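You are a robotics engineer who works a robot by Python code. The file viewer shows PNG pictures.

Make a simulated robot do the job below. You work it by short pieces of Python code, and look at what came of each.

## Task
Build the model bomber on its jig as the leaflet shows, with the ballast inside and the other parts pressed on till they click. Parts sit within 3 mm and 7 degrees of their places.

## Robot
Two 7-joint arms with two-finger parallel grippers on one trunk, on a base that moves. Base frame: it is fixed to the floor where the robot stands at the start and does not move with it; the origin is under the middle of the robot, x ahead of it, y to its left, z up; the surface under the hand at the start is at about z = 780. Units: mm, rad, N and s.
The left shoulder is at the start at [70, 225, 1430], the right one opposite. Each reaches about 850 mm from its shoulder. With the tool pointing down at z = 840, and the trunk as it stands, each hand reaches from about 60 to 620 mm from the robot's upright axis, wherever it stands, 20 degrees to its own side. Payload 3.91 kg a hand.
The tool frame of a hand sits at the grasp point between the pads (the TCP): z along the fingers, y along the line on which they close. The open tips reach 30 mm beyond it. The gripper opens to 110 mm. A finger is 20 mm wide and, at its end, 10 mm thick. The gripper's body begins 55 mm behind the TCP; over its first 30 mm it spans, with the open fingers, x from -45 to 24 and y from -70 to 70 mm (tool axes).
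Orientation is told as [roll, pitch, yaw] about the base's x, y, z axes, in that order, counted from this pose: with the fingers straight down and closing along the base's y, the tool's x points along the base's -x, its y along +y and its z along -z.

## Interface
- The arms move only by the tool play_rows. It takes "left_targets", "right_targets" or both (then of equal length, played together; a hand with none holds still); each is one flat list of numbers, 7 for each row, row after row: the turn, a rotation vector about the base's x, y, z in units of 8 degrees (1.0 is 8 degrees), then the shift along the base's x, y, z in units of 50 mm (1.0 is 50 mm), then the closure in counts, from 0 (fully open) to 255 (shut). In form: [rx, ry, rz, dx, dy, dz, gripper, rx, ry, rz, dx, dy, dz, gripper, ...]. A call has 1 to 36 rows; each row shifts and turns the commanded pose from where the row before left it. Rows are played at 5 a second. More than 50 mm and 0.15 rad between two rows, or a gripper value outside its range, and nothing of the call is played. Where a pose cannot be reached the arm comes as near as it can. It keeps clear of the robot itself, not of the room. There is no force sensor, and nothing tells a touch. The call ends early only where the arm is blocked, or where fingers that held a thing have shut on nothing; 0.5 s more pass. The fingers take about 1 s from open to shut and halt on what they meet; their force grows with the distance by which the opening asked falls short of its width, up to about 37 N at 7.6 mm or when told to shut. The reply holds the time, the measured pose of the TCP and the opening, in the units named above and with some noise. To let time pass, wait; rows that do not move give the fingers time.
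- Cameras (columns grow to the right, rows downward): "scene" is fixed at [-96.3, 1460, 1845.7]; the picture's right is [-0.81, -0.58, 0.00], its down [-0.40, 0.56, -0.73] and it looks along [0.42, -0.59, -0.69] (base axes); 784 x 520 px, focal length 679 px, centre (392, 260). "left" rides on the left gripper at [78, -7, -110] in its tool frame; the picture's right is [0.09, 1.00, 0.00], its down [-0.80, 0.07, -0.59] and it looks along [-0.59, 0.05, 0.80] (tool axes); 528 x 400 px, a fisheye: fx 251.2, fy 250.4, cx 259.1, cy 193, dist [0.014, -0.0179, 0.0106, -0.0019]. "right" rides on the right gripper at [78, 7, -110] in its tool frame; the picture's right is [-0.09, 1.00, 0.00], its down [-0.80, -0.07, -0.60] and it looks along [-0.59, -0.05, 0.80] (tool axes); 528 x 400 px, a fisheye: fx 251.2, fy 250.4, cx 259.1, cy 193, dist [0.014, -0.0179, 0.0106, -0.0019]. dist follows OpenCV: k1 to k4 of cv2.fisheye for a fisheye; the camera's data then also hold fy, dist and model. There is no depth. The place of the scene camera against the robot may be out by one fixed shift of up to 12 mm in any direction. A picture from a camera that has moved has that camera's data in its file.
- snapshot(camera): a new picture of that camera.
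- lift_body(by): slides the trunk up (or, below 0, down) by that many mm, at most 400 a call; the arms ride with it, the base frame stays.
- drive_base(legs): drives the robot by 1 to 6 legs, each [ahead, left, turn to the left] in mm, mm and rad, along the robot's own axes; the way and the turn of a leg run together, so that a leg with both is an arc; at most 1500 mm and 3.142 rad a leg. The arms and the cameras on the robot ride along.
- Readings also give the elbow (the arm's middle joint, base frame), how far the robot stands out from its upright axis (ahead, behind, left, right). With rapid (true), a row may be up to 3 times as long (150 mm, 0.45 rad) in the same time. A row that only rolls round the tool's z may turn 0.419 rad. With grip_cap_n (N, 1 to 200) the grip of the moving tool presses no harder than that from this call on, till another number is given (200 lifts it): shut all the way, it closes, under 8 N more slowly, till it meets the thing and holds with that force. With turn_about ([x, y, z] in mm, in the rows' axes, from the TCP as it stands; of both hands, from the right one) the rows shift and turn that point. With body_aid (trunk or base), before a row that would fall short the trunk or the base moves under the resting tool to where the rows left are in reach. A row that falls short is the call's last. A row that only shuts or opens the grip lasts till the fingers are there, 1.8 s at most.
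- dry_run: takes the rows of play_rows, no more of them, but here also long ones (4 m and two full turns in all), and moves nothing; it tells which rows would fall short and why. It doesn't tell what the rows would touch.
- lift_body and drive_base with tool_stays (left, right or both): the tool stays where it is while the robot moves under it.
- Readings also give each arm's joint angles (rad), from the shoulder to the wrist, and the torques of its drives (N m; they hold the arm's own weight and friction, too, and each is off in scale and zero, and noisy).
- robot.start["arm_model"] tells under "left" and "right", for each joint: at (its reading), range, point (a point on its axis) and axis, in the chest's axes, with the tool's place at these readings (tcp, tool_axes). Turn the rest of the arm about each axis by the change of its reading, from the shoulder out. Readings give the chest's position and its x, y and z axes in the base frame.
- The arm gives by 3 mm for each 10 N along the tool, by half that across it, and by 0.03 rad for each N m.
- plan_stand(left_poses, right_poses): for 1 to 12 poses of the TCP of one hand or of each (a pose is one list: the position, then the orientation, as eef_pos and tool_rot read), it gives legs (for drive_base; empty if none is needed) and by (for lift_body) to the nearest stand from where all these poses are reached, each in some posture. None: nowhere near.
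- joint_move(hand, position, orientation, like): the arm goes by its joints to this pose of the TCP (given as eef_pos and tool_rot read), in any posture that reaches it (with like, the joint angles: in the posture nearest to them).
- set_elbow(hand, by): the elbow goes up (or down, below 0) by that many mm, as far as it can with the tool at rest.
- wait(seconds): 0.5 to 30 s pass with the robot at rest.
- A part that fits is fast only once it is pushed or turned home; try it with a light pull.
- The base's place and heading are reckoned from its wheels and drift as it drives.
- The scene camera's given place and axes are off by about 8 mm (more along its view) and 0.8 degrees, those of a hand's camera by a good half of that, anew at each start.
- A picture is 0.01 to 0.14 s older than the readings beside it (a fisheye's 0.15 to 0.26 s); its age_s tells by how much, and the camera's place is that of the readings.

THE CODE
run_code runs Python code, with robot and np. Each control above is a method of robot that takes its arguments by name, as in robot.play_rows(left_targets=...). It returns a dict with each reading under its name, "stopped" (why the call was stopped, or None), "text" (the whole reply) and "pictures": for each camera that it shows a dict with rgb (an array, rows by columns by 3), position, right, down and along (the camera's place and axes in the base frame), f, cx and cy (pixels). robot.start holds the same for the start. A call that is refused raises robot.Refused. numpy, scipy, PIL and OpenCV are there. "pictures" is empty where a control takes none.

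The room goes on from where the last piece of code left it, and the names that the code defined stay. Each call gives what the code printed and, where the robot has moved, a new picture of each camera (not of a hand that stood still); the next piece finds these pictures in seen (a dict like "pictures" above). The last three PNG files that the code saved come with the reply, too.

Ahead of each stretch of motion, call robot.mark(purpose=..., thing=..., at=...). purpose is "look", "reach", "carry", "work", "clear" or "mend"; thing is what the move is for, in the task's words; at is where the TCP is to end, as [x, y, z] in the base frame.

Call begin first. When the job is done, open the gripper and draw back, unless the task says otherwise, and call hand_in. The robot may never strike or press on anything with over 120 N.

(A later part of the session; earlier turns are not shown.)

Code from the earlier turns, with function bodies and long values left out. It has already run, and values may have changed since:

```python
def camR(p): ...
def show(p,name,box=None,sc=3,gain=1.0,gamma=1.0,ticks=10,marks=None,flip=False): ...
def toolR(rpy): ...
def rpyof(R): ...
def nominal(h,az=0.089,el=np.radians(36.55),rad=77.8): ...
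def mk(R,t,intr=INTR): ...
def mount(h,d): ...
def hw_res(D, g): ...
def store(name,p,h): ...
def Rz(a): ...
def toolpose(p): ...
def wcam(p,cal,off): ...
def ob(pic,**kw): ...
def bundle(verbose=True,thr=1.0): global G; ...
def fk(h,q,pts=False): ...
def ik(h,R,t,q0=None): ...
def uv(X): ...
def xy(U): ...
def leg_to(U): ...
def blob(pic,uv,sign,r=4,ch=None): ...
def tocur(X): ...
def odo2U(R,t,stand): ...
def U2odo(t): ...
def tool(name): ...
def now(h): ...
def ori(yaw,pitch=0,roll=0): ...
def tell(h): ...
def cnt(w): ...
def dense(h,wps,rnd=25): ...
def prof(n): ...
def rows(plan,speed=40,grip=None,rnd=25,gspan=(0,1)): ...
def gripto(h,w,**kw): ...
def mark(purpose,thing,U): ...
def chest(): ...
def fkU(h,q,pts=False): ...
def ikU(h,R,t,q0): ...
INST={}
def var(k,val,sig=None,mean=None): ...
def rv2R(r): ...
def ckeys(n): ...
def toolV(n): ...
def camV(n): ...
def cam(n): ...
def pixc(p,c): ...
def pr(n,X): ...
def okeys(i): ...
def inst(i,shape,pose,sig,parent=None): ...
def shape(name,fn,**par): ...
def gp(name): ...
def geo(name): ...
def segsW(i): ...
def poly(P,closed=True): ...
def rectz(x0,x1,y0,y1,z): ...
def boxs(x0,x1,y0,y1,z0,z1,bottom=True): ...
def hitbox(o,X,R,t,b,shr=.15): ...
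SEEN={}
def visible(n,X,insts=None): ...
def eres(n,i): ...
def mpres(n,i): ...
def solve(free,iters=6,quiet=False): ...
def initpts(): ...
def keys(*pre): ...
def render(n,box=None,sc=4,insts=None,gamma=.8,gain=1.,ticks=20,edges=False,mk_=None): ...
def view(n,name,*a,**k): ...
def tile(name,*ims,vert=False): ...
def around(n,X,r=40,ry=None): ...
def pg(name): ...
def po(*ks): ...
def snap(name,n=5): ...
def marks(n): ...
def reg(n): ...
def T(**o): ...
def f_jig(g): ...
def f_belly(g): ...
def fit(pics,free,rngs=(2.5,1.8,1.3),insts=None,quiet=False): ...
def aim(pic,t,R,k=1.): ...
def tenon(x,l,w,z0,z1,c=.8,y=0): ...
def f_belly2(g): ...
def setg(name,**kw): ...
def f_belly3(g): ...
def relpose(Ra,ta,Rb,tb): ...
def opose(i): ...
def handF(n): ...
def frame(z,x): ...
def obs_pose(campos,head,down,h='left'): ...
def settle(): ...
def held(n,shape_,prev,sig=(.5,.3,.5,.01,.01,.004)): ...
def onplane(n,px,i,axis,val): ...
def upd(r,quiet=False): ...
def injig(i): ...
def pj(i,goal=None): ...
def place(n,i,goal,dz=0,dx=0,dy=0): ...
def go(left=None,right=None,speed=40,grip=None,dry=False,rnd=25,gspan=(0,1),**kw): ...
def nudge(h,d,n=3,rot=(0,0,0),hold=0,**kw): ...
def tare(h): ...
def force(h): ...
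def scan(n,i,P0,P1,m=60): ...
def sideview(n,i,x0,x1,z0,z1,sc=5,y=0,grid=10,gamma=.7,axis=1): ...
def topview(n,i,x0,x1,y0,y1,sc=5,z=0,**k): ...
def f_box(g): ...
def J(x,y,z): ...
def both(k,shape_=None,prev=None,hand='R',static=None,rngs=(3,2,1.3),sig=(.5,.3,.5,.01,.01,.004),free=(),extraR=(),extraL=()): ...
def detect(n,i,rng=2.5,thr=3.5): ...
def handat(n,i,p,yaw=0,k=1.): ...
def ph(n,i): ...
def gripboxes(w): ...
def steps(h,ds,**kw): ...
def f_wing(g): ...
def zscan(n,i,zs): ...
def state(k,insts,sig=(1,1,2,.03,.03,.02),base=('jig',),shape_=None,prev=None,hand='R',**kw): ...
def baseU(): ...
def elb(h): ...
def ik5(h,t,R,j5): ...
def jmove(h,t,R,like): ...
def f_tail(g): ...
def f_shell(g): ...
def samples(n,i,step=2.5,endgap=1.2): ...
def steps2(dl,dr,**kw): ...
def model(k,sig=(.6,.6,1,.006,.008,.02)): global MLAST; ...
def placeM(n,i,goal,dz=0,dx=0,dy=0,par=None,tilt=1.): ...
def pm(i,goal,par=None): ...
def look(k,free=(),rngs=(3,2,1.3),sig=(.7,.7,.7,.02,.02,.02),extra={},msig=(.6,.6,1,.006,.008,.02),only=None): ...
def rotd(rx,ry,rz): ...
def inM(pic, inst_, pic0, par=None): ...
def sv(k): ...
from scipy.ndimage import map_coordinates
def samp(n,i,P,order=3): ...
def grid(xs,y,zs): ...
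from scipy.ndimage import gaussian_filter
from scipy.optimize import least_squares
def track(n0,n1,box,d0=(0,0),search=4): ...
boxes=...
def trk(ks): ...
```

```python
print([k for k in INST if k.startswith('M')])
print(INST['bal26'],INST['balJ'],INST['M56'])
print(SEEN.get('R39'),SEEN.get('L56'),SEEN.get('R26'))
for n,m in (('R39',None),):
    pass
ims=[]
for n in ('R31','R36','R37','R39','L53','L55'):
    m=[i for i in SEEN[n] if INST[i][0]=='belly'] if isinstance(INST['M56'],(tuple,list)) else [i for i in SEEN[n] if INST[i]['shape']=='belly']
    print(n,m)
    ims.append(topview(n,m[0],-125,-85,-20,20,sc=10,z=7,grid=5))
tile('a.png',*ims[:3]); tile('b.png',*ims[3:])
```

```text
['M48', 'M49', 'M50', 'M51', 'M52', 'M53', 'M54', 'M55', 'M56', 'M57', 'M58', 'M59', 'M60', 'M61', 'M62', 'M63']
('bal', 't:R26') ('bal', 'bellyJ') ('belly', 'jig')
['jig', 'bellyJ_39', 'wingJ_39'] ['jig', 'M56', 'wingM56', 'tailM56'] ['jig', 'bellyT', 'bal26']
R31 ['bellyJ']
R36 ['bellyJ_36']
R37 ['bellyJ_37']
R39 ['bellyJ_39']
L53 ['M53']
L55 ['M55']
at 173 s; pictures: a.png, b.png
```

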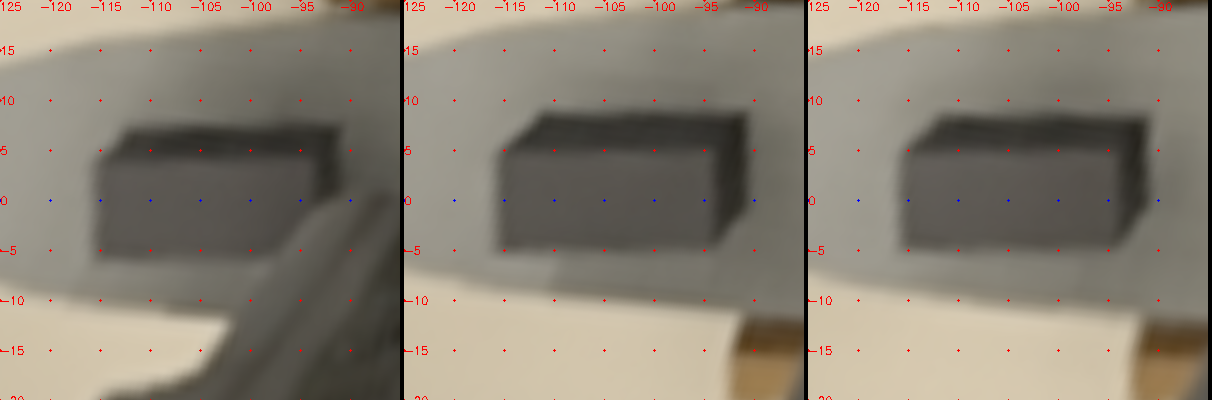

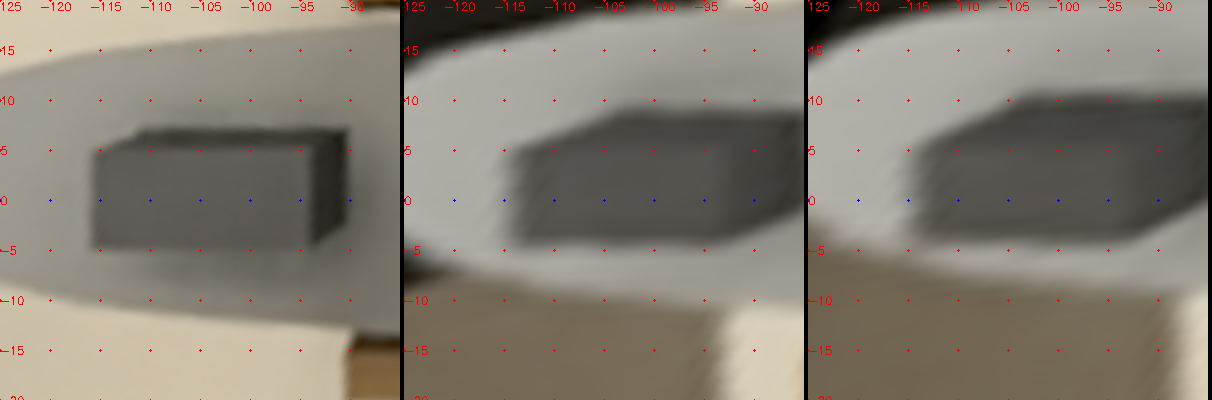

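```python
steps('right',[(0,0,0.7,0,0.3,0),(0,0.6,0.2,0,0,-0.05),(0,0,0),(0,0,-0.6,0,-0.3,0),(0,0,-0.5,0,-0.2,0)])
settle(); tell('right'); force('right')
look(64)
inM('R64','shell55','R55'); pm('shell64',[0]*6); sv(64)
trk((63,64))
```

```text
right U pos [640.64 772.58 871.4 ] rpy [-0.39 -0.11 -0.05] w 32.3 q [0.04, -0.049, -0.763, 1.361, 0.101, -1.422, 0.653] tau [7.72, -6.01, -0.25, 7.97, -0.08, 0.01, -0.02]
force by hand [ 0.   0.7 -3.1]
right U pos [640.66 772.52 871.33] rpy [-0.36 -0.13 -0.05] w 32.3 q [0.04, -0.049, -0.763, 1.361, 0.101, -1.421, 0.653] tau [7.15, -5.96, -0.02, 8.48, -0.16, 0.1, -0.05]
force by hand [ 0.   1.  -2.8]
cost 488 / 1002
c:L64 [ 0.67 -0.78 -2.9   0.   -0.06  0.24] sd [0.12 0.18 0.13 0.05 0.04 0.05]
c:R64 [ 0.66 -2.26  1.83  0.04 -0.3  -0.1 ] sd [0.13 0.1  0.13 0.04 0.08 0.04]
o:shell64 [  0.79   0.2  -30.73   1.14   0.66  -0.21] sd [0.06 0.05 0.31 0.23 0.24 0.04]
M64 in jig [-19.66   0.45  47.29] deg [0.28 0.05 0.56]
shell55 [0.85 0.19 7.38] [-0.48 -0.63 -0.68]
shell64 minus goal [1.08 0.5  7.67] deg [ 0.53  0.17 -0.82]
   wingx -8.45  1.55 (0.12) | -8.87  1.48 (0.15)
   bnose  0.03  0.47 (0.01) |  0.14  0.48 (0.01)
    balL -0.79  0.52 (0.00) | -0.88  0.43 (0.00)
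    balR -0.81  0.49 (0.00) | -0.79  0.38 (0.00)
    tenA -0.62  0.44 (0.00) | -0.49  0.42 (0.00)
    jigC -0.12  0.23 (0.00) |  0.12  0.18 (0.00)
 tailtip  0.13  0.33 (0.01) |  0.32  0.30 (0.01)
    swin  0.25 -1.08 (0.04) | -0.18 -1.49 (0.05)
   snose  0.32 -0.64 (0.01) | -0.19 -1.06 (0.01)
    smid  0.63 -5.47 (0.02) |  0.75 -5.27 (0.02)
    srec  0.84 -2.15 (0.04) |  0.47 -2.34 (0.03)
   stail  2.23 -7.84 (0.30) |  1.53 -6.69 (0.25)
at 174 s; pictures: scene, a.png
```

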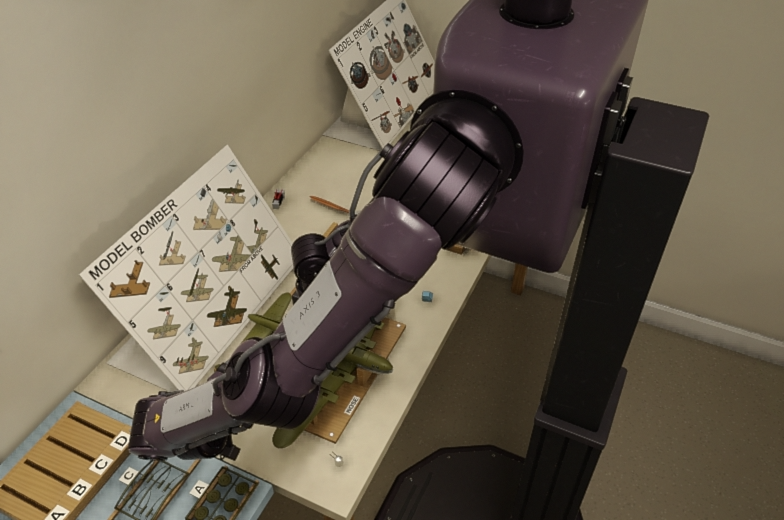

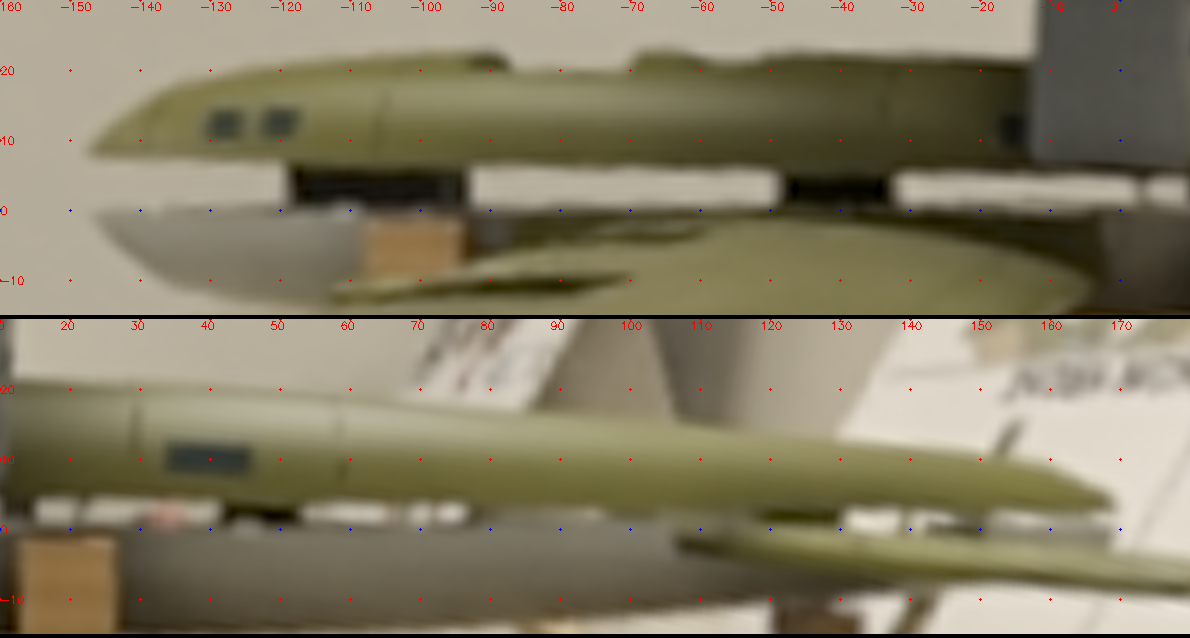

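```python
steps('right',[(0,-0.15,-0.4,0.1,-0.15,0.05),(0,-0.15,-0.4,0.1,-0.15,0.05)])
settle(); tell('right'); force('right')
look(65)
inM('R65','shell55','R55'); pm('shell65',[0]*6); sv(65)
trk((64,65))
```

```text
right U pos [639.01 771.71 871.69] rpy [ 0.07 -0.59 -0.18] w 32.6 q [0.033, -0.045, -0.761, 1.368, 0.099, -1.41, 0.653] tau [7.3, -5.51, 0.35, 8.55, -0.12, 0.24, -0.06]
force by hand [ 1.   0.8 -3.5]
right U pos [639.01 771.69 871.67] rpy [ 0.1  -0.65 -0.18] w 32.5 q [0.033, -0.045, -0.761, 1.368, 0.099, -1.408, 0.653] tau [7.49, -5.6, 0.48, 8.22, -0.04, 0.22, -0.02]
force by hand [ 1.3  0.6 -3.9]
cost 510 / 1013
c:L65 [ 0.83 -0.58 -2.7   0.03 -0.06  0.15] sd [0.12 0.18 0.13 0.05 0.04 0.05]
c:R65 [ 2.   -1.8   1.01  0.07 -0.31  0.  ] sd [0.12 0.11 0.13 0.04 0.08 0.04]
o:shell65 [  0.8    0.2  -30.59   0.99   1.31  -0.19] sd [0.07 0.05 0.31 0.22 0.24 0.04]
M65 in jig [-19.72   0.37  47.33] deg [0.33 0.07 0.59]
shell55 [0.87 0.16 6.88] [-0.03 -1.17 -0.74]
shell65 minus goal [1.12 0.47 7.32] deg [ 0.84  0.28 -0.85]
   wingx -8.87  1.48 (0.15) | -8.35  1.35 (0.14)
   bnose  0.14  0.48 (0.01) |  0.33  0.46 (0.01)
    balL -0.88  0.43 (0.00) | -0.77  0.42 (0.00)
    balR -0.79  0.38 (0.00) | -0.76  0.35 (0.01)
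    tenA -0.49  0.42 (0.00) | -0.21  0.30 (0.01)
    jigC  0.12  0.18 (0.00) |  0.29  0.13 (0.00)
 tailtip  0.32  0.30 (0.01) |  0.26  0.16 (0.01)
    swin -0.18 -1.49 (0.05) |  0.09 -1.53 (0.05)
   snose -0.19 -1.06 (0.01) | -0.02 -1.04 (0.00)
    smid  0.75 -5.27 (0.02) |  0.99 -5.81 (0.01)
    srec  0.47 -2.34 (0.03) |  0.73 -2.59 (0.04)
   stail  1.53 -6.69 (0.25) |  2.86 -8.04 (0.30)
at 175 s; pictures: scene, a.png
```

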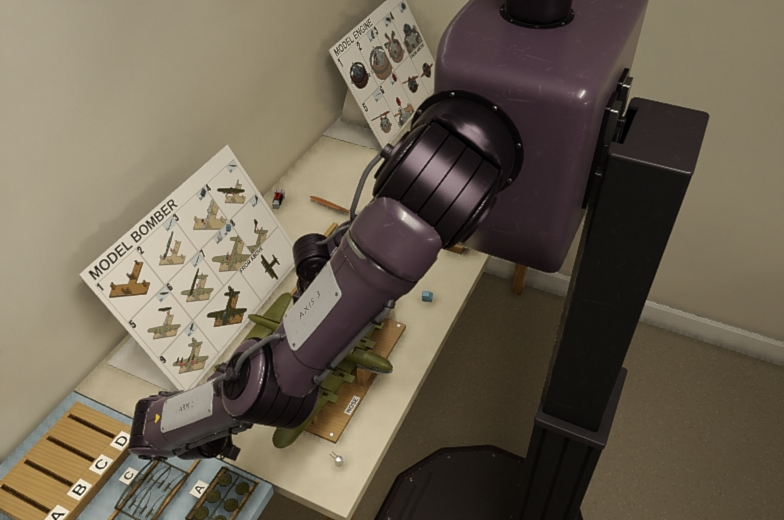

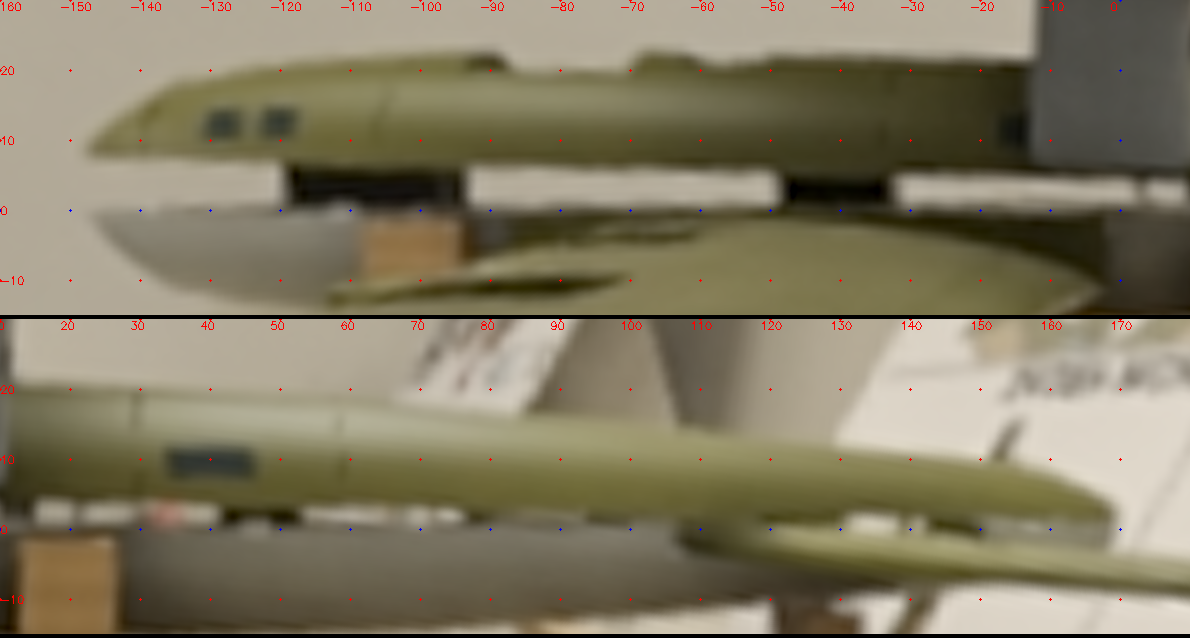

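```python
ims=[sideview('L%d'%k,'M%d'%k,-125,-85,-4,10,sc=22,grid=5,gamma=0.55) for k in (57,61,63,65)]
tile('a.png',*ims,vert=True)
def edge_x(n,i,x0,x1,z,y=0):
    xs=np.arange(x0,x1,0.1); g=samp(n,i,grid(xs,y,np.array([z]))).mean(-1)[0]
    g=gaussian_filter(g,4); d=np.abs(np.gradient(g)); k=d.argmax(); w=np.clip(d-0.5*d[k],0,None); return (w*xs).sum()/w.sum()
for k in range(56,66):
    print(k,[round(edge_x('L%d'%k,'M%d'%k,-123,-113,z),2) for z in (1.5,2.5,3.5,4.5)],[round(edge_x('L%d'%k,'M%d'%k,-97,-87,z),2) for z in (1.5,2.5,3.5,4.5)],[round(edge_x('L%d'%k,'M%d'%k,x-5,x+5,2),2) for x in (-48,-32)])
```

```text
56 [np.float64(-117.66), np.float64(-117.67), np.float64(-117.71), np.float64(-117.65)] [np.float64(-91.63), np.float64(-91.54), np.float64(-91.56), np.float64(-91.57)] [np.float64(-48.85), np.float64(-31.33)]
57 [np.float64(-117.42), np.float64(-117.35), np.float64(-117.35), np.float64(-117.35)] [np.float64(-91.47), np.float64(-91.45), np.float64(-91.34), np.float64(-91.34)] [np.float64(-48.55), np.float64(-31.35)]
58 [np.float64(-117.72), np.float64(-117.81), np.float64(-117.74), np.float64(-117.58)] [np.float64(-91.71), np.float64(-91.67), np.float64(-91.66), np.float64(-91.69)] [np.float64(-48.68), np.float64(-31.33)]
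59 [np.float64(-117.25), np.float64(-117.3), np.float64(-117.23), np.float64(-117.21)] [np.float64(-91.28), np.float64(-91.25), np.float64(-91.23), np.float64(-91.25)] [np.float64(-48.35), np.float64(-31.21)]
60 [np.float64(-117.39), np.float64(-117.41), np.float64(-117.35), np.float64(-117.3)] [np.float64(-91.34), np.float64(-91.32), np.float64(-91.33), np.float64(-91.36)] [np.float64(-48.56), np.float64(-31.23)]
61 [np.float64(-117.41), np.float64(-117.45), np.float64(-117.41), np.float64(-117.32)] [np.float64(-91.34), np.float64(-91.32), np.float64(-91.33), np.float64(-91.37)] [np.float64(-48.55), np.float64(-31.21)]
62 [np.float64(-118.07), np.float64(-118.15), np.float64(-118.1), np.float64(-117.97)] [np.float64(-92.16), np.float64(-92.1), np.float64(-91.95), np.float64(-91.93)] [np.float64(-48.7), np.float64(-31.42)]
63 [np.float64(-118.24), np.float64(-118.38), np.float64(-118.41), np.float64(-118.4)] [np.float64(-92.14), np.float64(-92.15), np.float64(-92.14), np.float64(-92.18)] [np.float64(-48.81), np.float64(-31.52)]
64 [np.float64(-118.93), np.float64(-119.05), np.float64(-119.11), np.float64(-119.13)] [np.float64(-92.68), np.float64(-92.68), np.float64(-92.67), np.float64(-92.7)] [np.float64(-48.98), np.float64(-31.79)]
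65 [np.float64(-119.37), np.float64(-119.48), np.float64(-119.55), np.float64(-119.56)] [np.float64(-93.05), np.float64(-93.1), np.float64(-93.08), np.float64(-93.07)] [np.float64(-48.74), np.float64(-31.69)]
at 175 s; pictures: a.png
```

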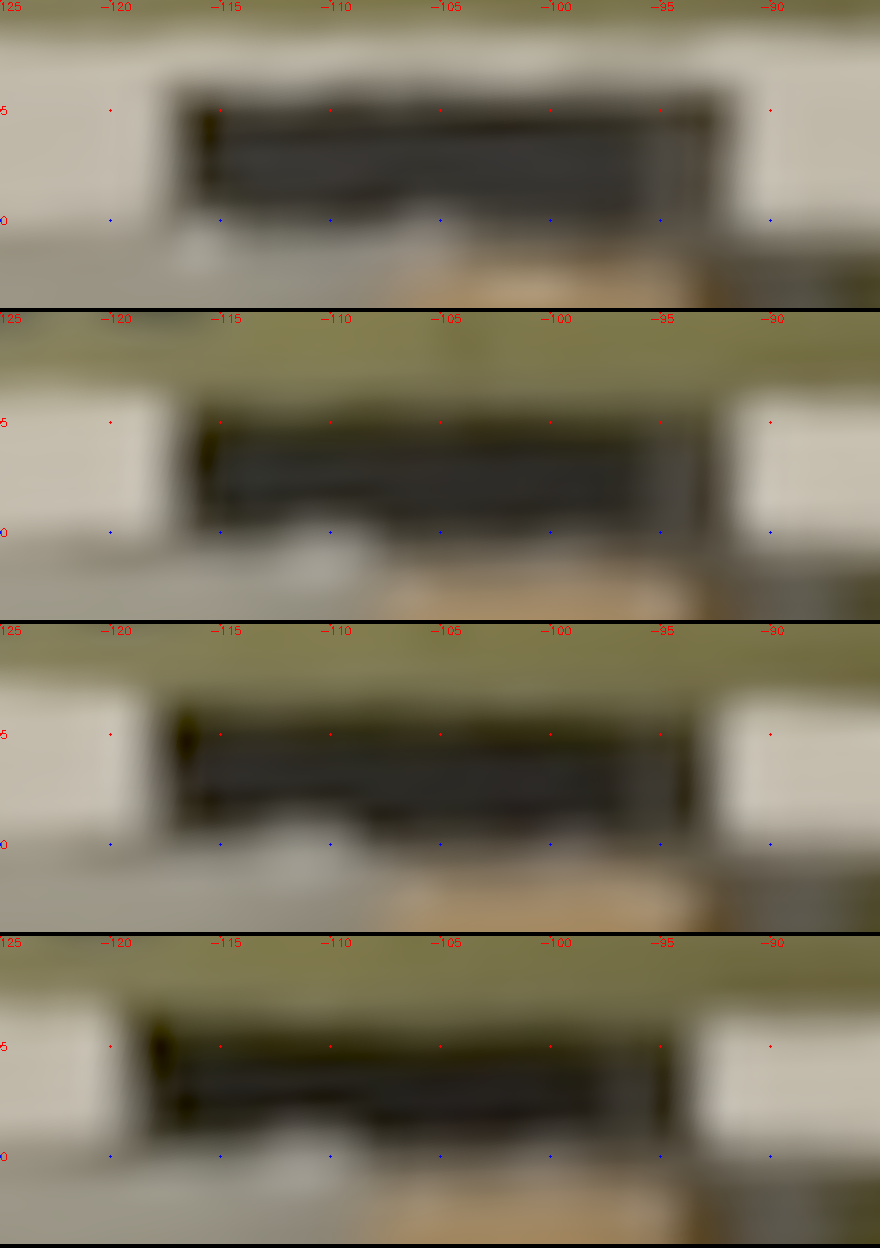

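```python
R,t=now('right'); mark('mend','top shell',t+[0,0,4])
steps('right',[(0,0,2.2),(0.05,-0.15,2.0,0,0,0.1),(0.05,-0.2,0.3,0,0,0.15)])
settle(); tell('right'); force('right')
look(66)
inM('R66','shell55','R55'); pm('shell66',[0]*6); sv(66)
trk((65,66))
k=66
print(k,[round(float(edge_x('L%d'%k,'M%d'%k,-123,-113,z)),2) for z in (1.5,2.5,3.5,4.5)],[round(float(edge_x('L%d'%k,'M%d'%k,-97,-87,z)),2) for z in (1.5,2.5,3.5,4.5)])
```

```text
right U pos [639.75 771.38 875.27] rpy [-0.02 -0.78  0.48] w 32.5 q [0.033, -0.038, -0.77, 1.382, 0.099, -1.417, 0.651] tau [8.06, -6.82, 0.57, 9.2, -0.13, -0.15, -0.04]
force by hand [-0.4 -0.3  0.8]
right U pos [640.05 771.44 875.35] rpy [ 0.02 -0.77  0.44] w 32.5 q [0.033, -0.038, -0.768, 1.382, 0.099, -1.417, 0.649] tau [8.2, -7.11, 0.5, 9.03, -0.04, -0.03, 0.0]
force by hand [0.1 0.2 0.1]
cost 472 / 1003
c:L66 [ 0.59 -0.79 -2.83 -0.01 -0.11  0.22] sd [0.12 0.18 0.12 0.05 0.04 0.05]
c:R66 [ 1.36 -1.59  0.75 -0.07 -0.44 -0.1 ] sd [0.14 0.1  0.13 0.04 0.08 0.04]
o:shell66 [  0.76   0.19 -30.7    1.12   1.45  -0.22] sd [0.07 0.05 0.31 0.22 0.24 0.04]
M66 in jig [-19.63   0.86  47.76] deg [0.1  0.04 0.52]
shell55 [ 1.32 -0.48  9.87] [-0.02 -1.38 -0.15]
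shell66 minus goal [ 1.52 -0.18 10.2 ] deg [ 0.97  0.21 -0.29]
   wingx -8.35  1.35 (0.14) | -9.10  1.76 (0.12)
   bnose  0.33  0.46 (0.01) |  0.33  0.37 (0.01)
    balL -0.77  0.42 (0.00) | -0.52  0.43 (0.00)
    balR -0.76  0.35 (0.01) | -0.64  0.43 (0.00)
    tenA -0.21  0.30 (0.01) | -0.53  0.41 (0.00)
    jigC  0.29  0.13 (0.00) |  0.09  0.16 (0.00)
 tailtip  0.26  0.16 (0.01) |  0.28  0.28 (0.01)
    swin  0.09 -1.53 (0.05) |  0.68  0.95 (0.02)
   snose -0.02 -1.04 (0.00) |  0.82  1.27 (0.01)
    smid  0.99 -5.81 (0.01) |  0.89 -2.43 (0.02)
    srec  0.73 -2.59 (0.04) |  1.01  0.16 (0.02)
   stail  2.86 -8.04 (0.30) |  1.75 -4.02 (0.08)
66 [-118.64, -118.57, -118.41, -118.41] [-92.43, -92.38, -92.34, -92.42]
at 177 s; pictures: scene, right, a.png
```

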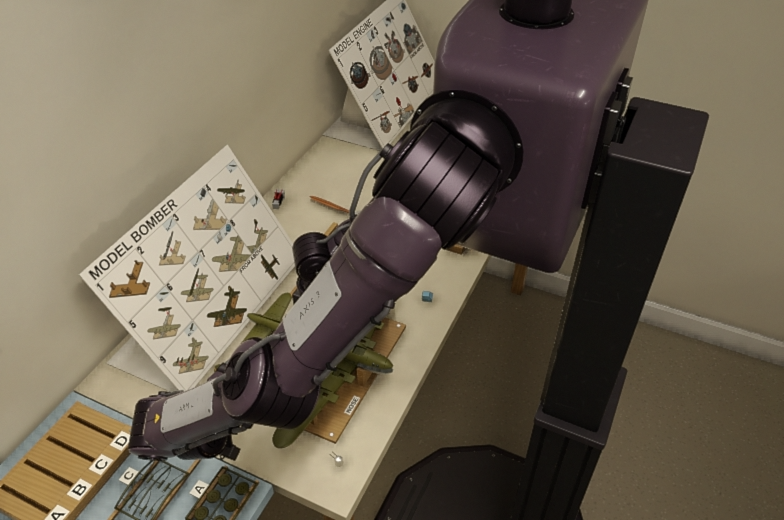

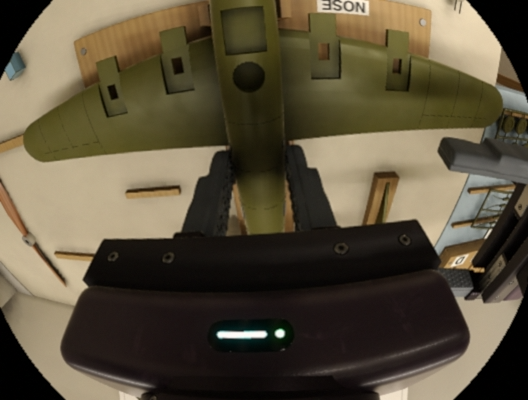

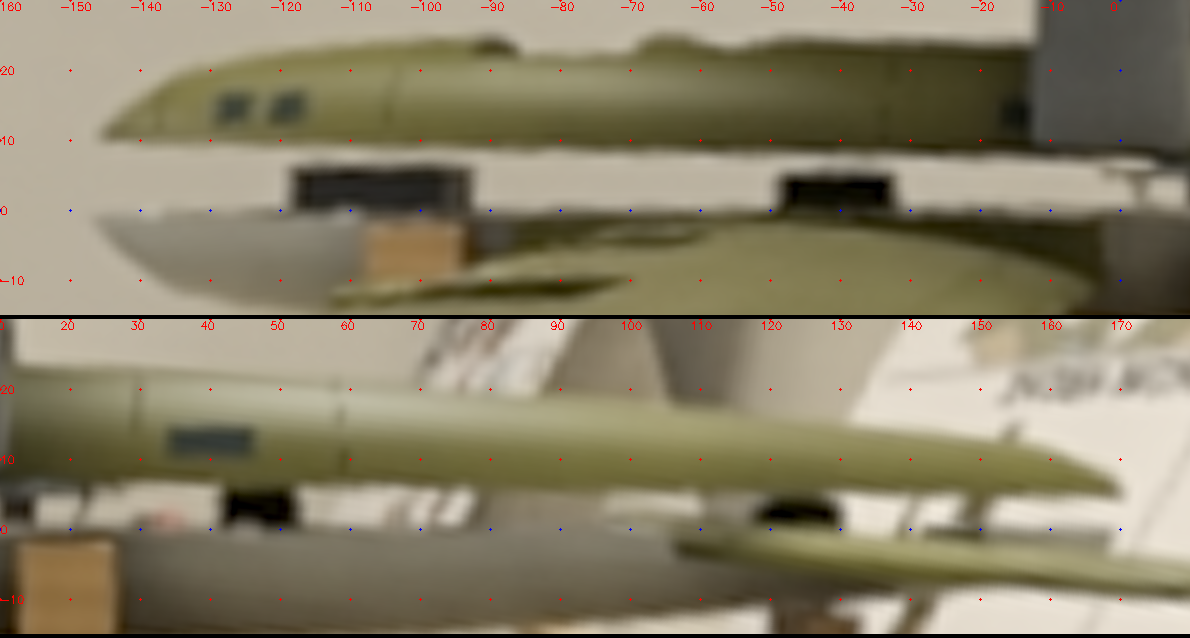

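```python
steps('right',[(-0.35,0.1,0,0,-0.35,-0.15),(-0.35,0.05,0,0,-0.35,-0.15)])
settle(); tell('right'); force('right')
def rep(k):
    look(k)
    p=inM('R%d'%k,'shell55','R55'); print('x %.2f y(-105) %.2f y(47) %.2f y(124) %.2f'%(p[0],p[1]-105*p[5],p[1]+47*p[5],p[1]+124*p[5])); sv(k)
    trk((k-1,k))
rep(67)
ims=[]
for n in ('R19','R23','R24','L7','L8'):
    m=[i for i in SEEN.get(n,[]) if INST[i][0]=='belly']
    print(n,m)
    if m: ims.append(topview(n,m[0],-125,-85,-15,15,sc=10,z=0,grid=5))
tile('b.png',*ims[:3])
```

```text
right U pos [640.08 770.01 874.31] rpy [ 0.24 -1.2  -0.11] w 32.5 q [0.03, -0.033, -0.775, 1.391, 0.108, -1.412, 0.658] tau [7.72, -6.26, 0.22, 9.37, -0.01, 0.05, 0.03]
force by hand [ 0.2  0.2 -0.2]
right U pos [640.25 770.01 874.29] rpy [ 0.23 -1.18 -0.07] w 32.5 q [0.03, -0.033, -0.773, 1.389, 0.106, -1.412, 0.658] tau [8.4, -7.04, 0.21, 9.1, -0.09, -0.03, 0.02]
force by hand [-0.   0.4  0.3]
cost 457 / 1003
c:L67 [ 0.43 -0.96 -2.77  0.05 -0.15  0.25] sd [0.12 0.18 0.12 0.05 0.04 0.05]
c:R67 [ 0.07 -0.26  1.93 -0.08 -0.34 -0.1 ] sd [0.14 0.1  0.13 0.04 0.08 0.04]
o:shell67 [  0.78   0.2  -30.63   1.07   1.39  -0.21] sd [0.07 0.05 0.31 0.22 0.24 0.04]
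M67 in jig [-19.67   0.65  47.75] deg [ 0.16 -0.    0.55]
shell55 [ 0.44 -0.27 10.  ] [ 0.12 -1.66 -0.68]
x 0.44 y(-105) 0.98 y(47) -0.83 y(124) -1.75
   wingx -9.10  1.76 (0.12) | -9.03  1.75 (0.11)
   bnose  0.33  0.37 (0.01) |  0.31  0.41 (0.01)
    balL -0.52  0.43 (0.00) | -0.44  0.44 (0.00)
    balR -0.64  0.43 (0.00) | -0.62  0.47 (0.00)
    tenA -0.53  0.41 (0.00) | -0.48  0.39 (0.00)
    jigC  0.09  0.16 (0.00) |  0.15  0.16 (0.00)
 tailtip  0.28  0.28 (0.01) |  0.33  0.32 (0.01)
    swin  0.68  0.95 (0.02) | -0.48  0.49 (0.02)
   snose  0.82  1.27 (0.01) | -0.49  0.77 (0.00)
    smid  0.89 -2.43 (0.02) | -0.26 -2.00 (0.01)
    srec  1.01  0.16 (0.02) | -0.13 -0.07 (0.02)
   stail  1.75 -4.02 (0.08) |  0.33 -3.19 (0.04)
R19 ['bellyJ']
R23 ['bellyJ']
R24 ['bellyJ']
L7 ['belly7']
L8 ['belly8']
at 178 s; pictures: scene, a.png, b.png
```

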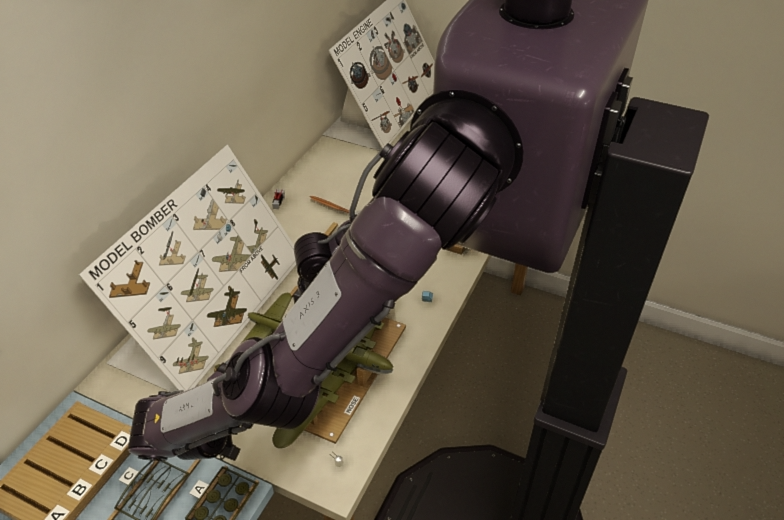

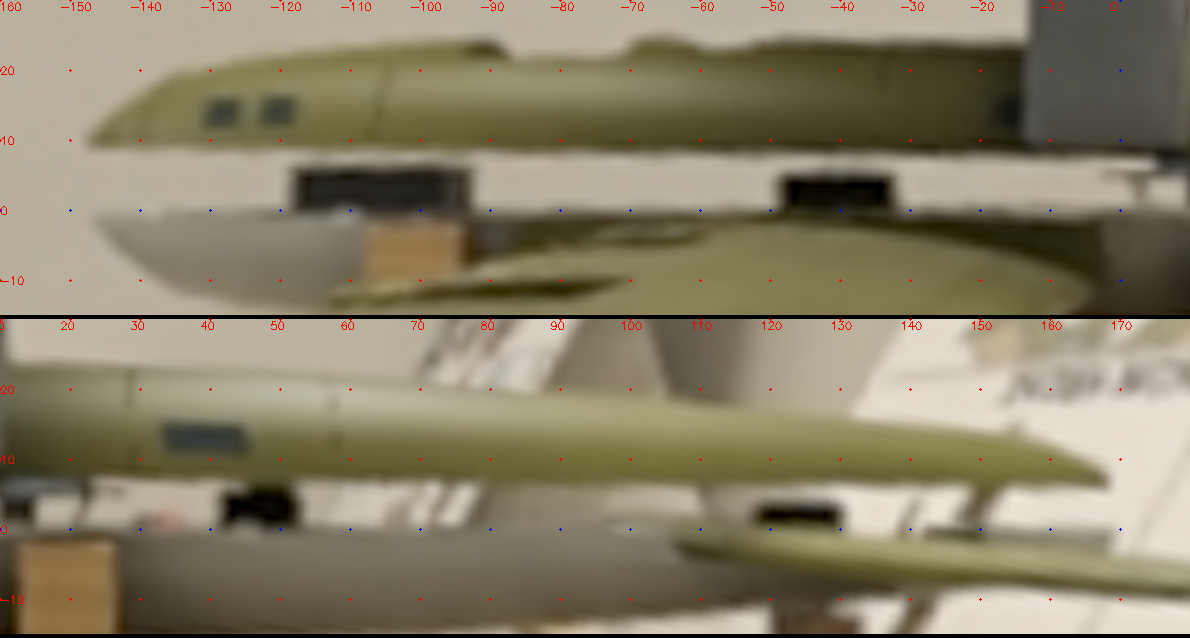

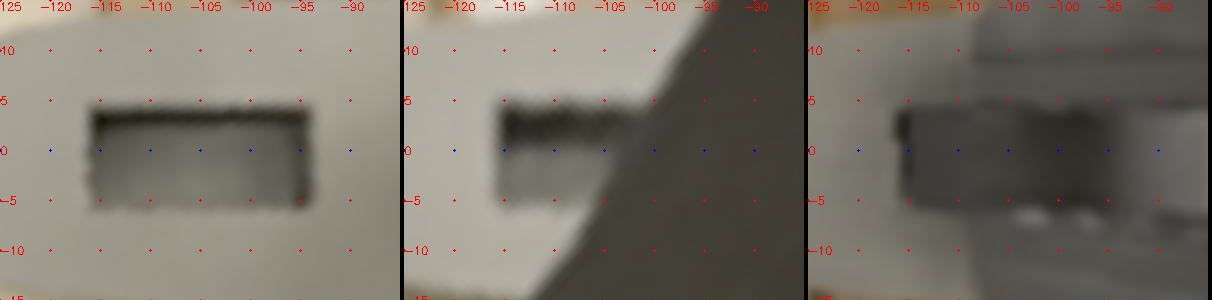

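```python
R,t=now('right'); mark('carry','top shell',t+[0,0,-9])
steps('right',[(0.4,0,-0.7,0,-0.1,0.05),(0.2,0,-0.6,0,-0.1,0)])
settle(); tell('right'); force('right')
rep(68)
```

```text
right U pos [639.83 771.39 875.2 ] rpy [ 0.42 -1.56 -0.07] w 32.5 q [0.03, -0.031, -0.775, 1.389, 0.108, -1.403, 0.658] tau [7.6, -6.14, 0.48, 9.24, 0.0, -0.01, 0.01]
force by hand [ 0.2 -0.2 -0.3]
right U pos [639.54 771.19 875.06] rpy [ 0.4  -1.53 -0.07] w 32.5 q [0.03, -0.03, -0.775, 1.389, 0.108, -1.403, 0.658] tau [8.11, -6.5, 0.36, 9.07, -0.05, -0.04, 0.02]
force by hand [ 0.1 -0.1 -0.1]
cost 463 / 999
c:L68 [ 0.52 -1.06 -2.56  0.12 -0.13  0.22] sd [0.12 0.18 0.12 0.05 0.04 0.05]
c:R68 [ 1.89 -1.4   0.57 -0.1  -0.43 -0.06] sd [0.14 0.1  0.13 0.04 0.08 0.04]
o:shell68 [  0.79   0.23 -30.58   1.1    1.36  -0.19] sd [0.07 0.05 0.32 0.22 0.25 0.05]
M68 in jig [-19.67   0.52  47.69] deg [ 0.27 -0.01  0.63]
shell55 [ 1.8  -0.02  9.49] [ 0.16 -2.09 -0.72]
x 1.80 y(-105) 1.30 y(47) -0.60 y(124) -1.56
   wingx -9.03  1.75 (0.11) | -9.22  1.69 (0.12)
   bnose  0.31  0.41 (0.01) |  0.22  0.47 (0.01)
    balL -0.44  0.44 (0.00) | -0.46  0.47 (0.00)
    balR -0.62  0.47 (0.00) | -0.61  0.47 (0.00)
    tenA -0.48  0.39 (0.00) | -0.48  0.40 (0.00)
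    jigC  0.15  0.16 (0.00) |  0.14  0.16 (0.00)
 tailtip  0.33  0.32 (0.01) |  0.35  0.27 (0.01)
    swin -0.48  0.49 (0.02) |  0.56 -0.84 (0.02)
   snose -0.49  0.77 (0.00) |  0.68 -0.64 (0.01)
    smid -0.26 -2.00 (0.01) |  1.50 -2.03 (0.01)
    srec -0.13 -0.07 (0.02) |  0.94 -1.12 (0.01)
   stail  0.33 -3.19 (0.04) |  1.11 -2.51 (0.07)
at 179 s; pictures: scene, a.png
```

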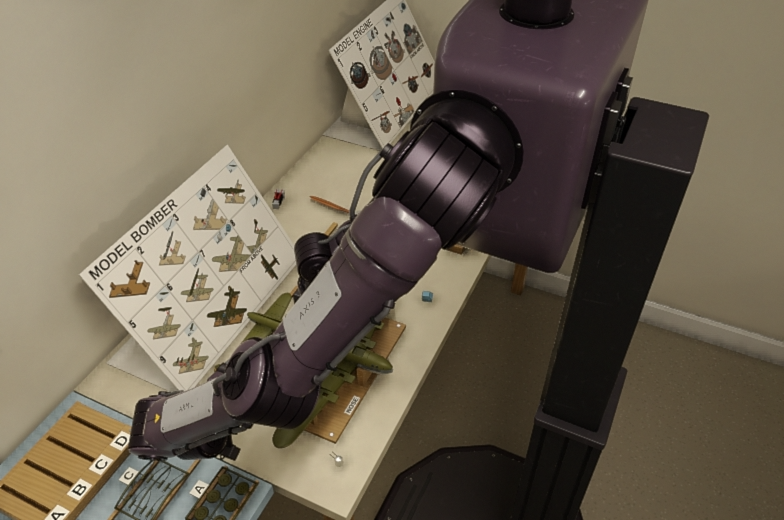

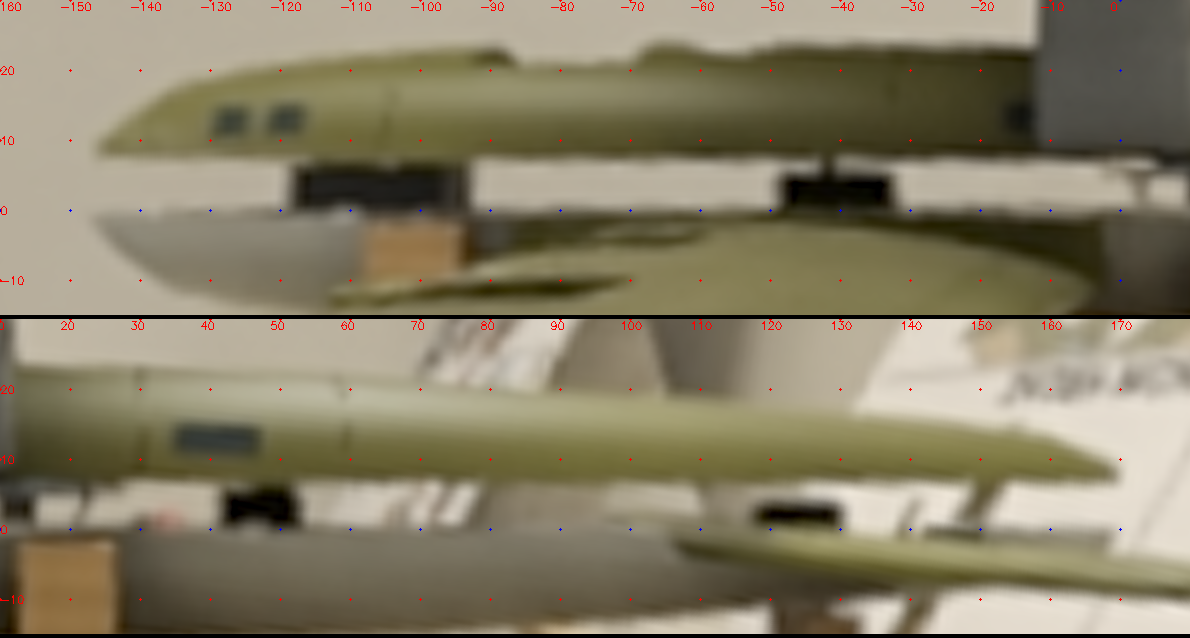

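```python
steps('right',[(-0.2,-0.2,-0.1,0,0,0.05),(-0.2,-0.15,-0.1,0,0,0.04)])
settle(); tell('right'); force('right')
rep(69)
```

```text
right U pos [638.87 772.7  873.2 ] rpy [ 0.33 -1.55 -0.02] w 32.5 q [0.028, -0.03, -0.777, 1.389, 0.108, -1.401, 0.658] tau [7.78, -6.19, 0.03, 8.93, 0.09, 0.03, 0.02]
force by hand [ 0.3  0.1 -1. ]
right U pos [638.84 772.59 873.09] rpy [ 0.33 -1.55 -0.02] w 32.5 q [0.028, -0.03, -0.777, 1.389, 0.108, -1.401, 0.658] tau [8.07, -6.56, 0.5, 9.07, -0.05, -0.02, 0.01]
force by hand [ 0.2 -0.  -0.2]
cost 477 / 1005
c:L69 [ 0.74 -0.87 -2.5   0.16 -0.13  0.16] sd [0.12 0.18 0.12 0.05 0.04 0.05]
c:R69 [ 1.63 -2.78  1.65 -0.08 -0.37 -0.12] sd [0.12 0.1  0.13 0.04 0.08 0.04]
o:shell69 [  0.8    0.22 -30.5    1.1    1.33  -0.19] sd [0.07 0.05 0.31 0.22 0.24 0.05]
M69 in jig [-19.89   0.6   47.79] deg [ 0.27 -0.01  0.66]
shell55 [ 1.03 -0.09  8.49] [ 0.11 -2.05 -0.75]
x 1.03 y(-105) 1.28 y(47) -0.70 y(124) -1.71
   wingx -9.22  1.69 (0.12) | -9.17  1.79 (0.11)
   bnose  0.22  0.47 (0.01) |  0.15  0.57 (0.02)
    balL -0.46  0.47 (0.00) | -0.52  0.60 (0.01)
    balR -0.61  0.47 (0.00) | -0.64  0.46 (0.00)
    tenA -0.48  0.40 (0.00) | -0.53  0.45 (0.00)
    jigC  0.14  0.16 (0.00) |  0.06  0.18 (0.00)
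 tailtip  0.35  0.27 (0.01) |  0.28  0.30 (0.01)
    swin  0.56 -0.84 (0.02) | -0.10 -1.55 (0.04)
   snose  0.68 -0.64 (0.01) | -0.06 -1.37 (0.01)
    smid  1.50 -2.03 (0.01) |  0.50 -3.11 (0.02)
    srec  0.94 -1.12 (0.01) |  0.14 -1.90 (0.01)
   stail  1.11 -2.51 (0.07) |  0.60 -3.45 (0.06)
at 180 s; pictures: scene, a.png
```

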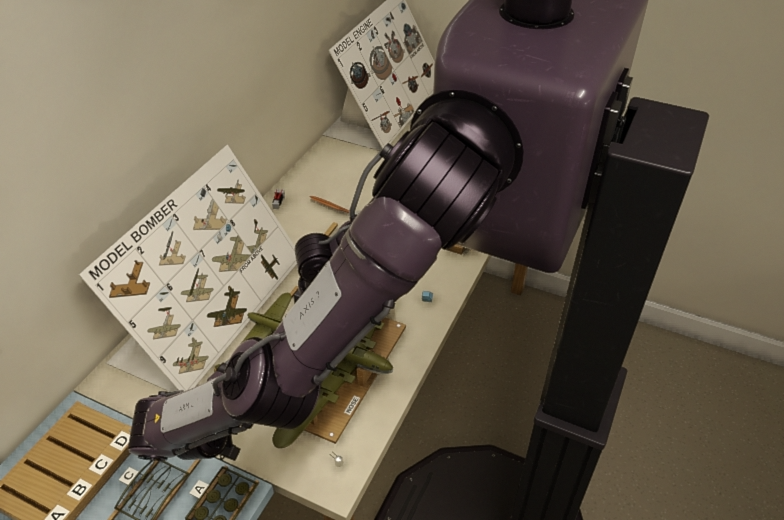

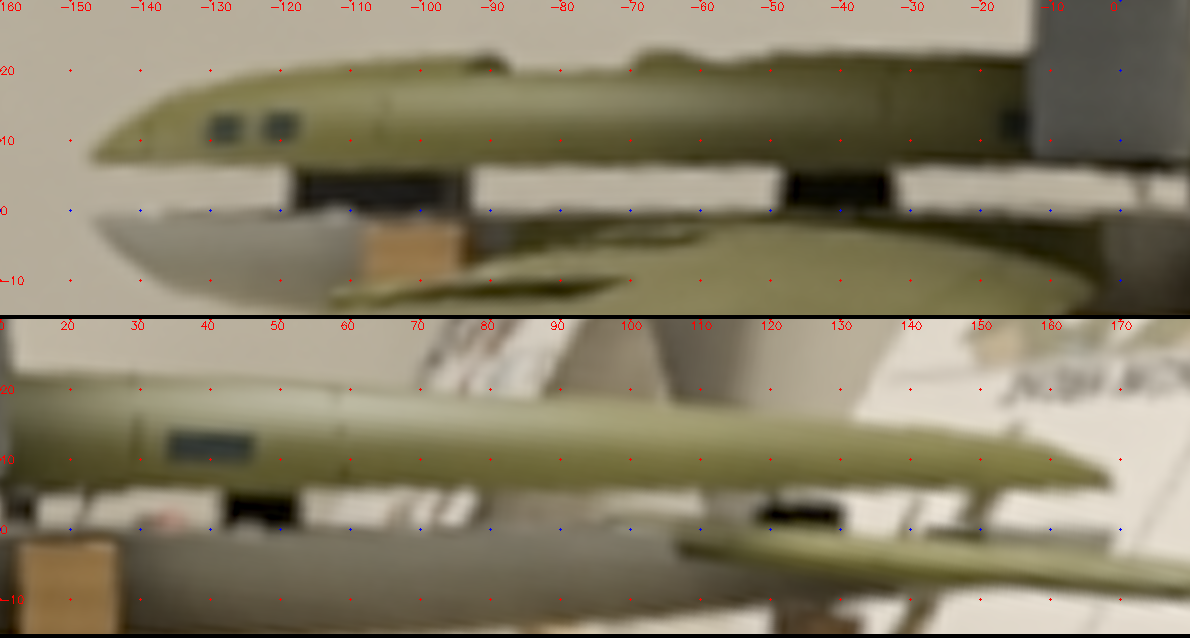

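```python
steps('right',[(0,-0.2,-0.2,0,0,0.05),(0,0,-0.6,0,0,0)])
settle(); tell('right'); force('right')
rep(70)
```

```text
right U pos [639.04 771.99 872.34] rpy [ 0.26 -1.58  0.45] w 32.5 q [0.03, -0.031, -0.775, 1.382, 0.105, -1.398, 0.654] tau [8.71, -6.8, -0.04, 9.12, -0.06, 0.11, 0.01]
force by hand [ 0.6  0.7 -0.3]
right U pos [639.05 771.96 872.36] rpy [ 0.26 -1.59  0.43] w 32.5 q [0.03, -0.031, -0.777, 1.382, 0.105, -1.398, 0.654] tau [8.1, -7.18, 0.13, 9.11, -0.1, 0.08, -0.01]
force by hand [ 0.2  1.  -0.4]
cost 505 / 993
c:L70 [ 0.91 -0.49 -2.6   0.06 -0.08  0.09] sd [0.12 0.18 0.12 0.05 0.04 0.05]
c:R70 [ 1.54 -2.34  1.   -0.01 -0.35 -0.09] sd [0.12 0.1  0.13 0.04 0.08 0.04]
o:shell70 [  0.77   0.2  -30.58   1.03   1.46  -0.19] sd [0.07 0.05 0.31 0.23 0.25 0.05]
M70 in jig [-19.88   0.64  47.59] deg [ 0.24 -0.04  0.7 ]
shell55 [ 1.17 -0.33  7.31] [ 0.14 -2.04 -0.32]
x 1.17 y(-105) 0.26 y(47) -0.59 y(124) -1.01
   wingx -9.17  1.79 (0.11) | -9.58  1.51 (0.14)
   bnose  0.15  0.57 (0.02) |  0.32  0.48 (0.02)
    balL -0.52  0.60 (0.01) | -0.39  0.21 (0.02)
    balR -0.64  0.46 (0.00) | -0.50  0.14 (0.01)
    tenA -0.53  0.45 (0.00) | -0.47  0.33 (0.01)
    jigC  0.06  0.18 (0.00) |  0.12  0.18 (0.00)
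 tailtip  0.28  0.30 (0.01) |  0.28  0.20 (0.01)
    swin -0.10 -1.55 (0.04) |  0.46 -2.67 (0.04)
   snose -0.06 -1.37 (0.01) |  0.61 -2.45 (0.01)
    smid  0.50 -3.11 (0.02) |  0.89 -4.49 (0.01)
    srec  0.14 -1.90 (0.01) |  0.66 -3.10 (0.01)
   stail  0.60 -3.45 (0.06) |  1.62 -4.56 (0.10)
at 181 s; pictures: scene, a.png
```

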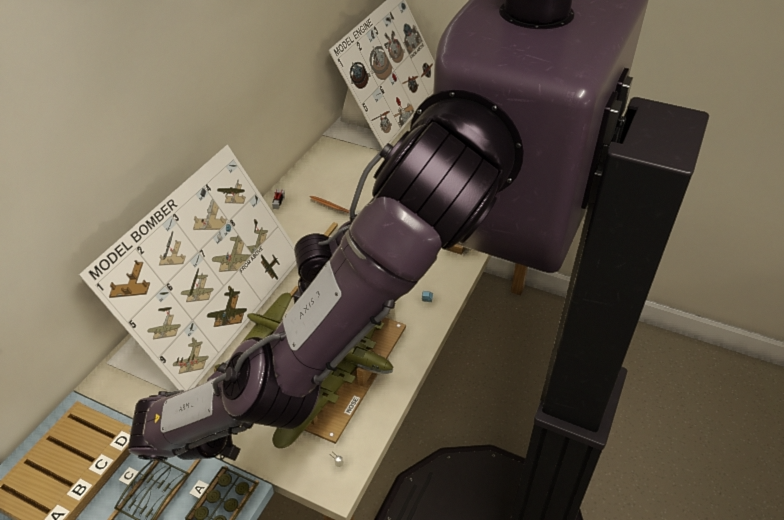

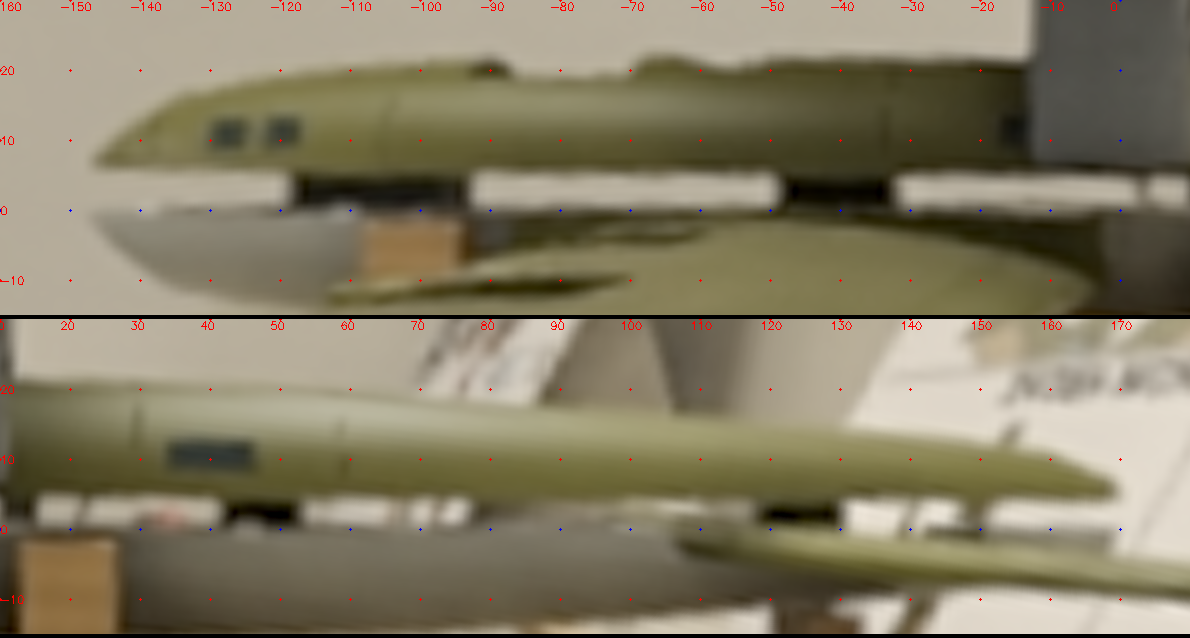

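```python
steps('right',[(0.05,0,-1.2,0,0,-0.05),(0.05,0,-1.3,0,0,0),(0,0,-1.3),(0,0,-1.3)])
settle(); tell('right'); force('right')
rep(71)
```

```text
right U pos [639.8  771.26 868.53] rpy [ 0.27 -1.57  0.45] w 32.5 q [0.031, -0.033, -0.775, 1.37, 0.105, -1.386, 0.654] tau [7.49, -6.13, -0.11, 7.6, -0.08, 0.12, 0.02]
force by hand [ 0.6  1.2 -4.6]
right U pos [639.76 771.18 868.51] rpy [ 0.28 -1.56  0.46] w 32.5 q [0.031, -0.033, -0.775, 1.37, 0.105, -1.386, 0.654] tau [6.97, -6.23, 0.39, 7.73, -0.17, -0.01, -0.03]
force by hand [-0.   0.7 -3.9]
cost 526 / 992
c:L71 [ 0.38 -0.8  -3.03 -0.03 -0.17  0.23] sd [0.12 0.19 0.12 0.05 0.04 0.05]
c:R71 [ 0.92 -1.66  1.43  0.06 -0.41 -0.18] sd [0.12 0.11 0.13 0.04 0.08 0.04]
o:shell71 [  0.68   0.19 -30.44  -0.14   1.84   0.  ] sd [0.07 0.05 0.31 0.26 0.25 0.05]
M71 in jig [-19.56   0.5   47.84] deg [-0.03  0.15  0.9 ]
shell55 [ 0.93 -0.28  3.65] [ 0.5  -2.25 -0.58]
x 0.93 y(-105) 0.79 y(47) -0.75 y(124) -1.53
   wingx -9.58  1.51 (0.14) | -11.33  1.86 (0.18)
   bnose  0.32  0.48 (0.02) |  1.40  0.22 (0.29)
    balL -0.39  0.21 (0.02) | -0.07 -0.61 (0.80)
    balR -0.50  0.14 (0.01) |  4.15  0.13 (1.43)
    tenA -0.47  0.33 (0.01) | -1.01  0.50 (1.09)
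    jigC  0.12  0.18 (0.00) |  0.30  0.11 (0.01)
 tailtip  0.28  0.20 (0.01) |  0.32  0.09 (0.01)
    swin  0.46 -2.67 (0.04) |  0.57 -6.28 (0.06)
   snose  0.61 -2.45 (0.01) |  0.70 -5.78 (0.09)
    smid  0.89 -4.49 (0.01) |  1.27 -8.09 (0.01)
    srec  0.66 -3.10 (0.01) |  0.86 -6.61 (0.02)
   stail  1.62 -4.56 (0.10) |  3.64 -8.41 (0.31)
at 182 s; pictures: scene, right, a.png
```

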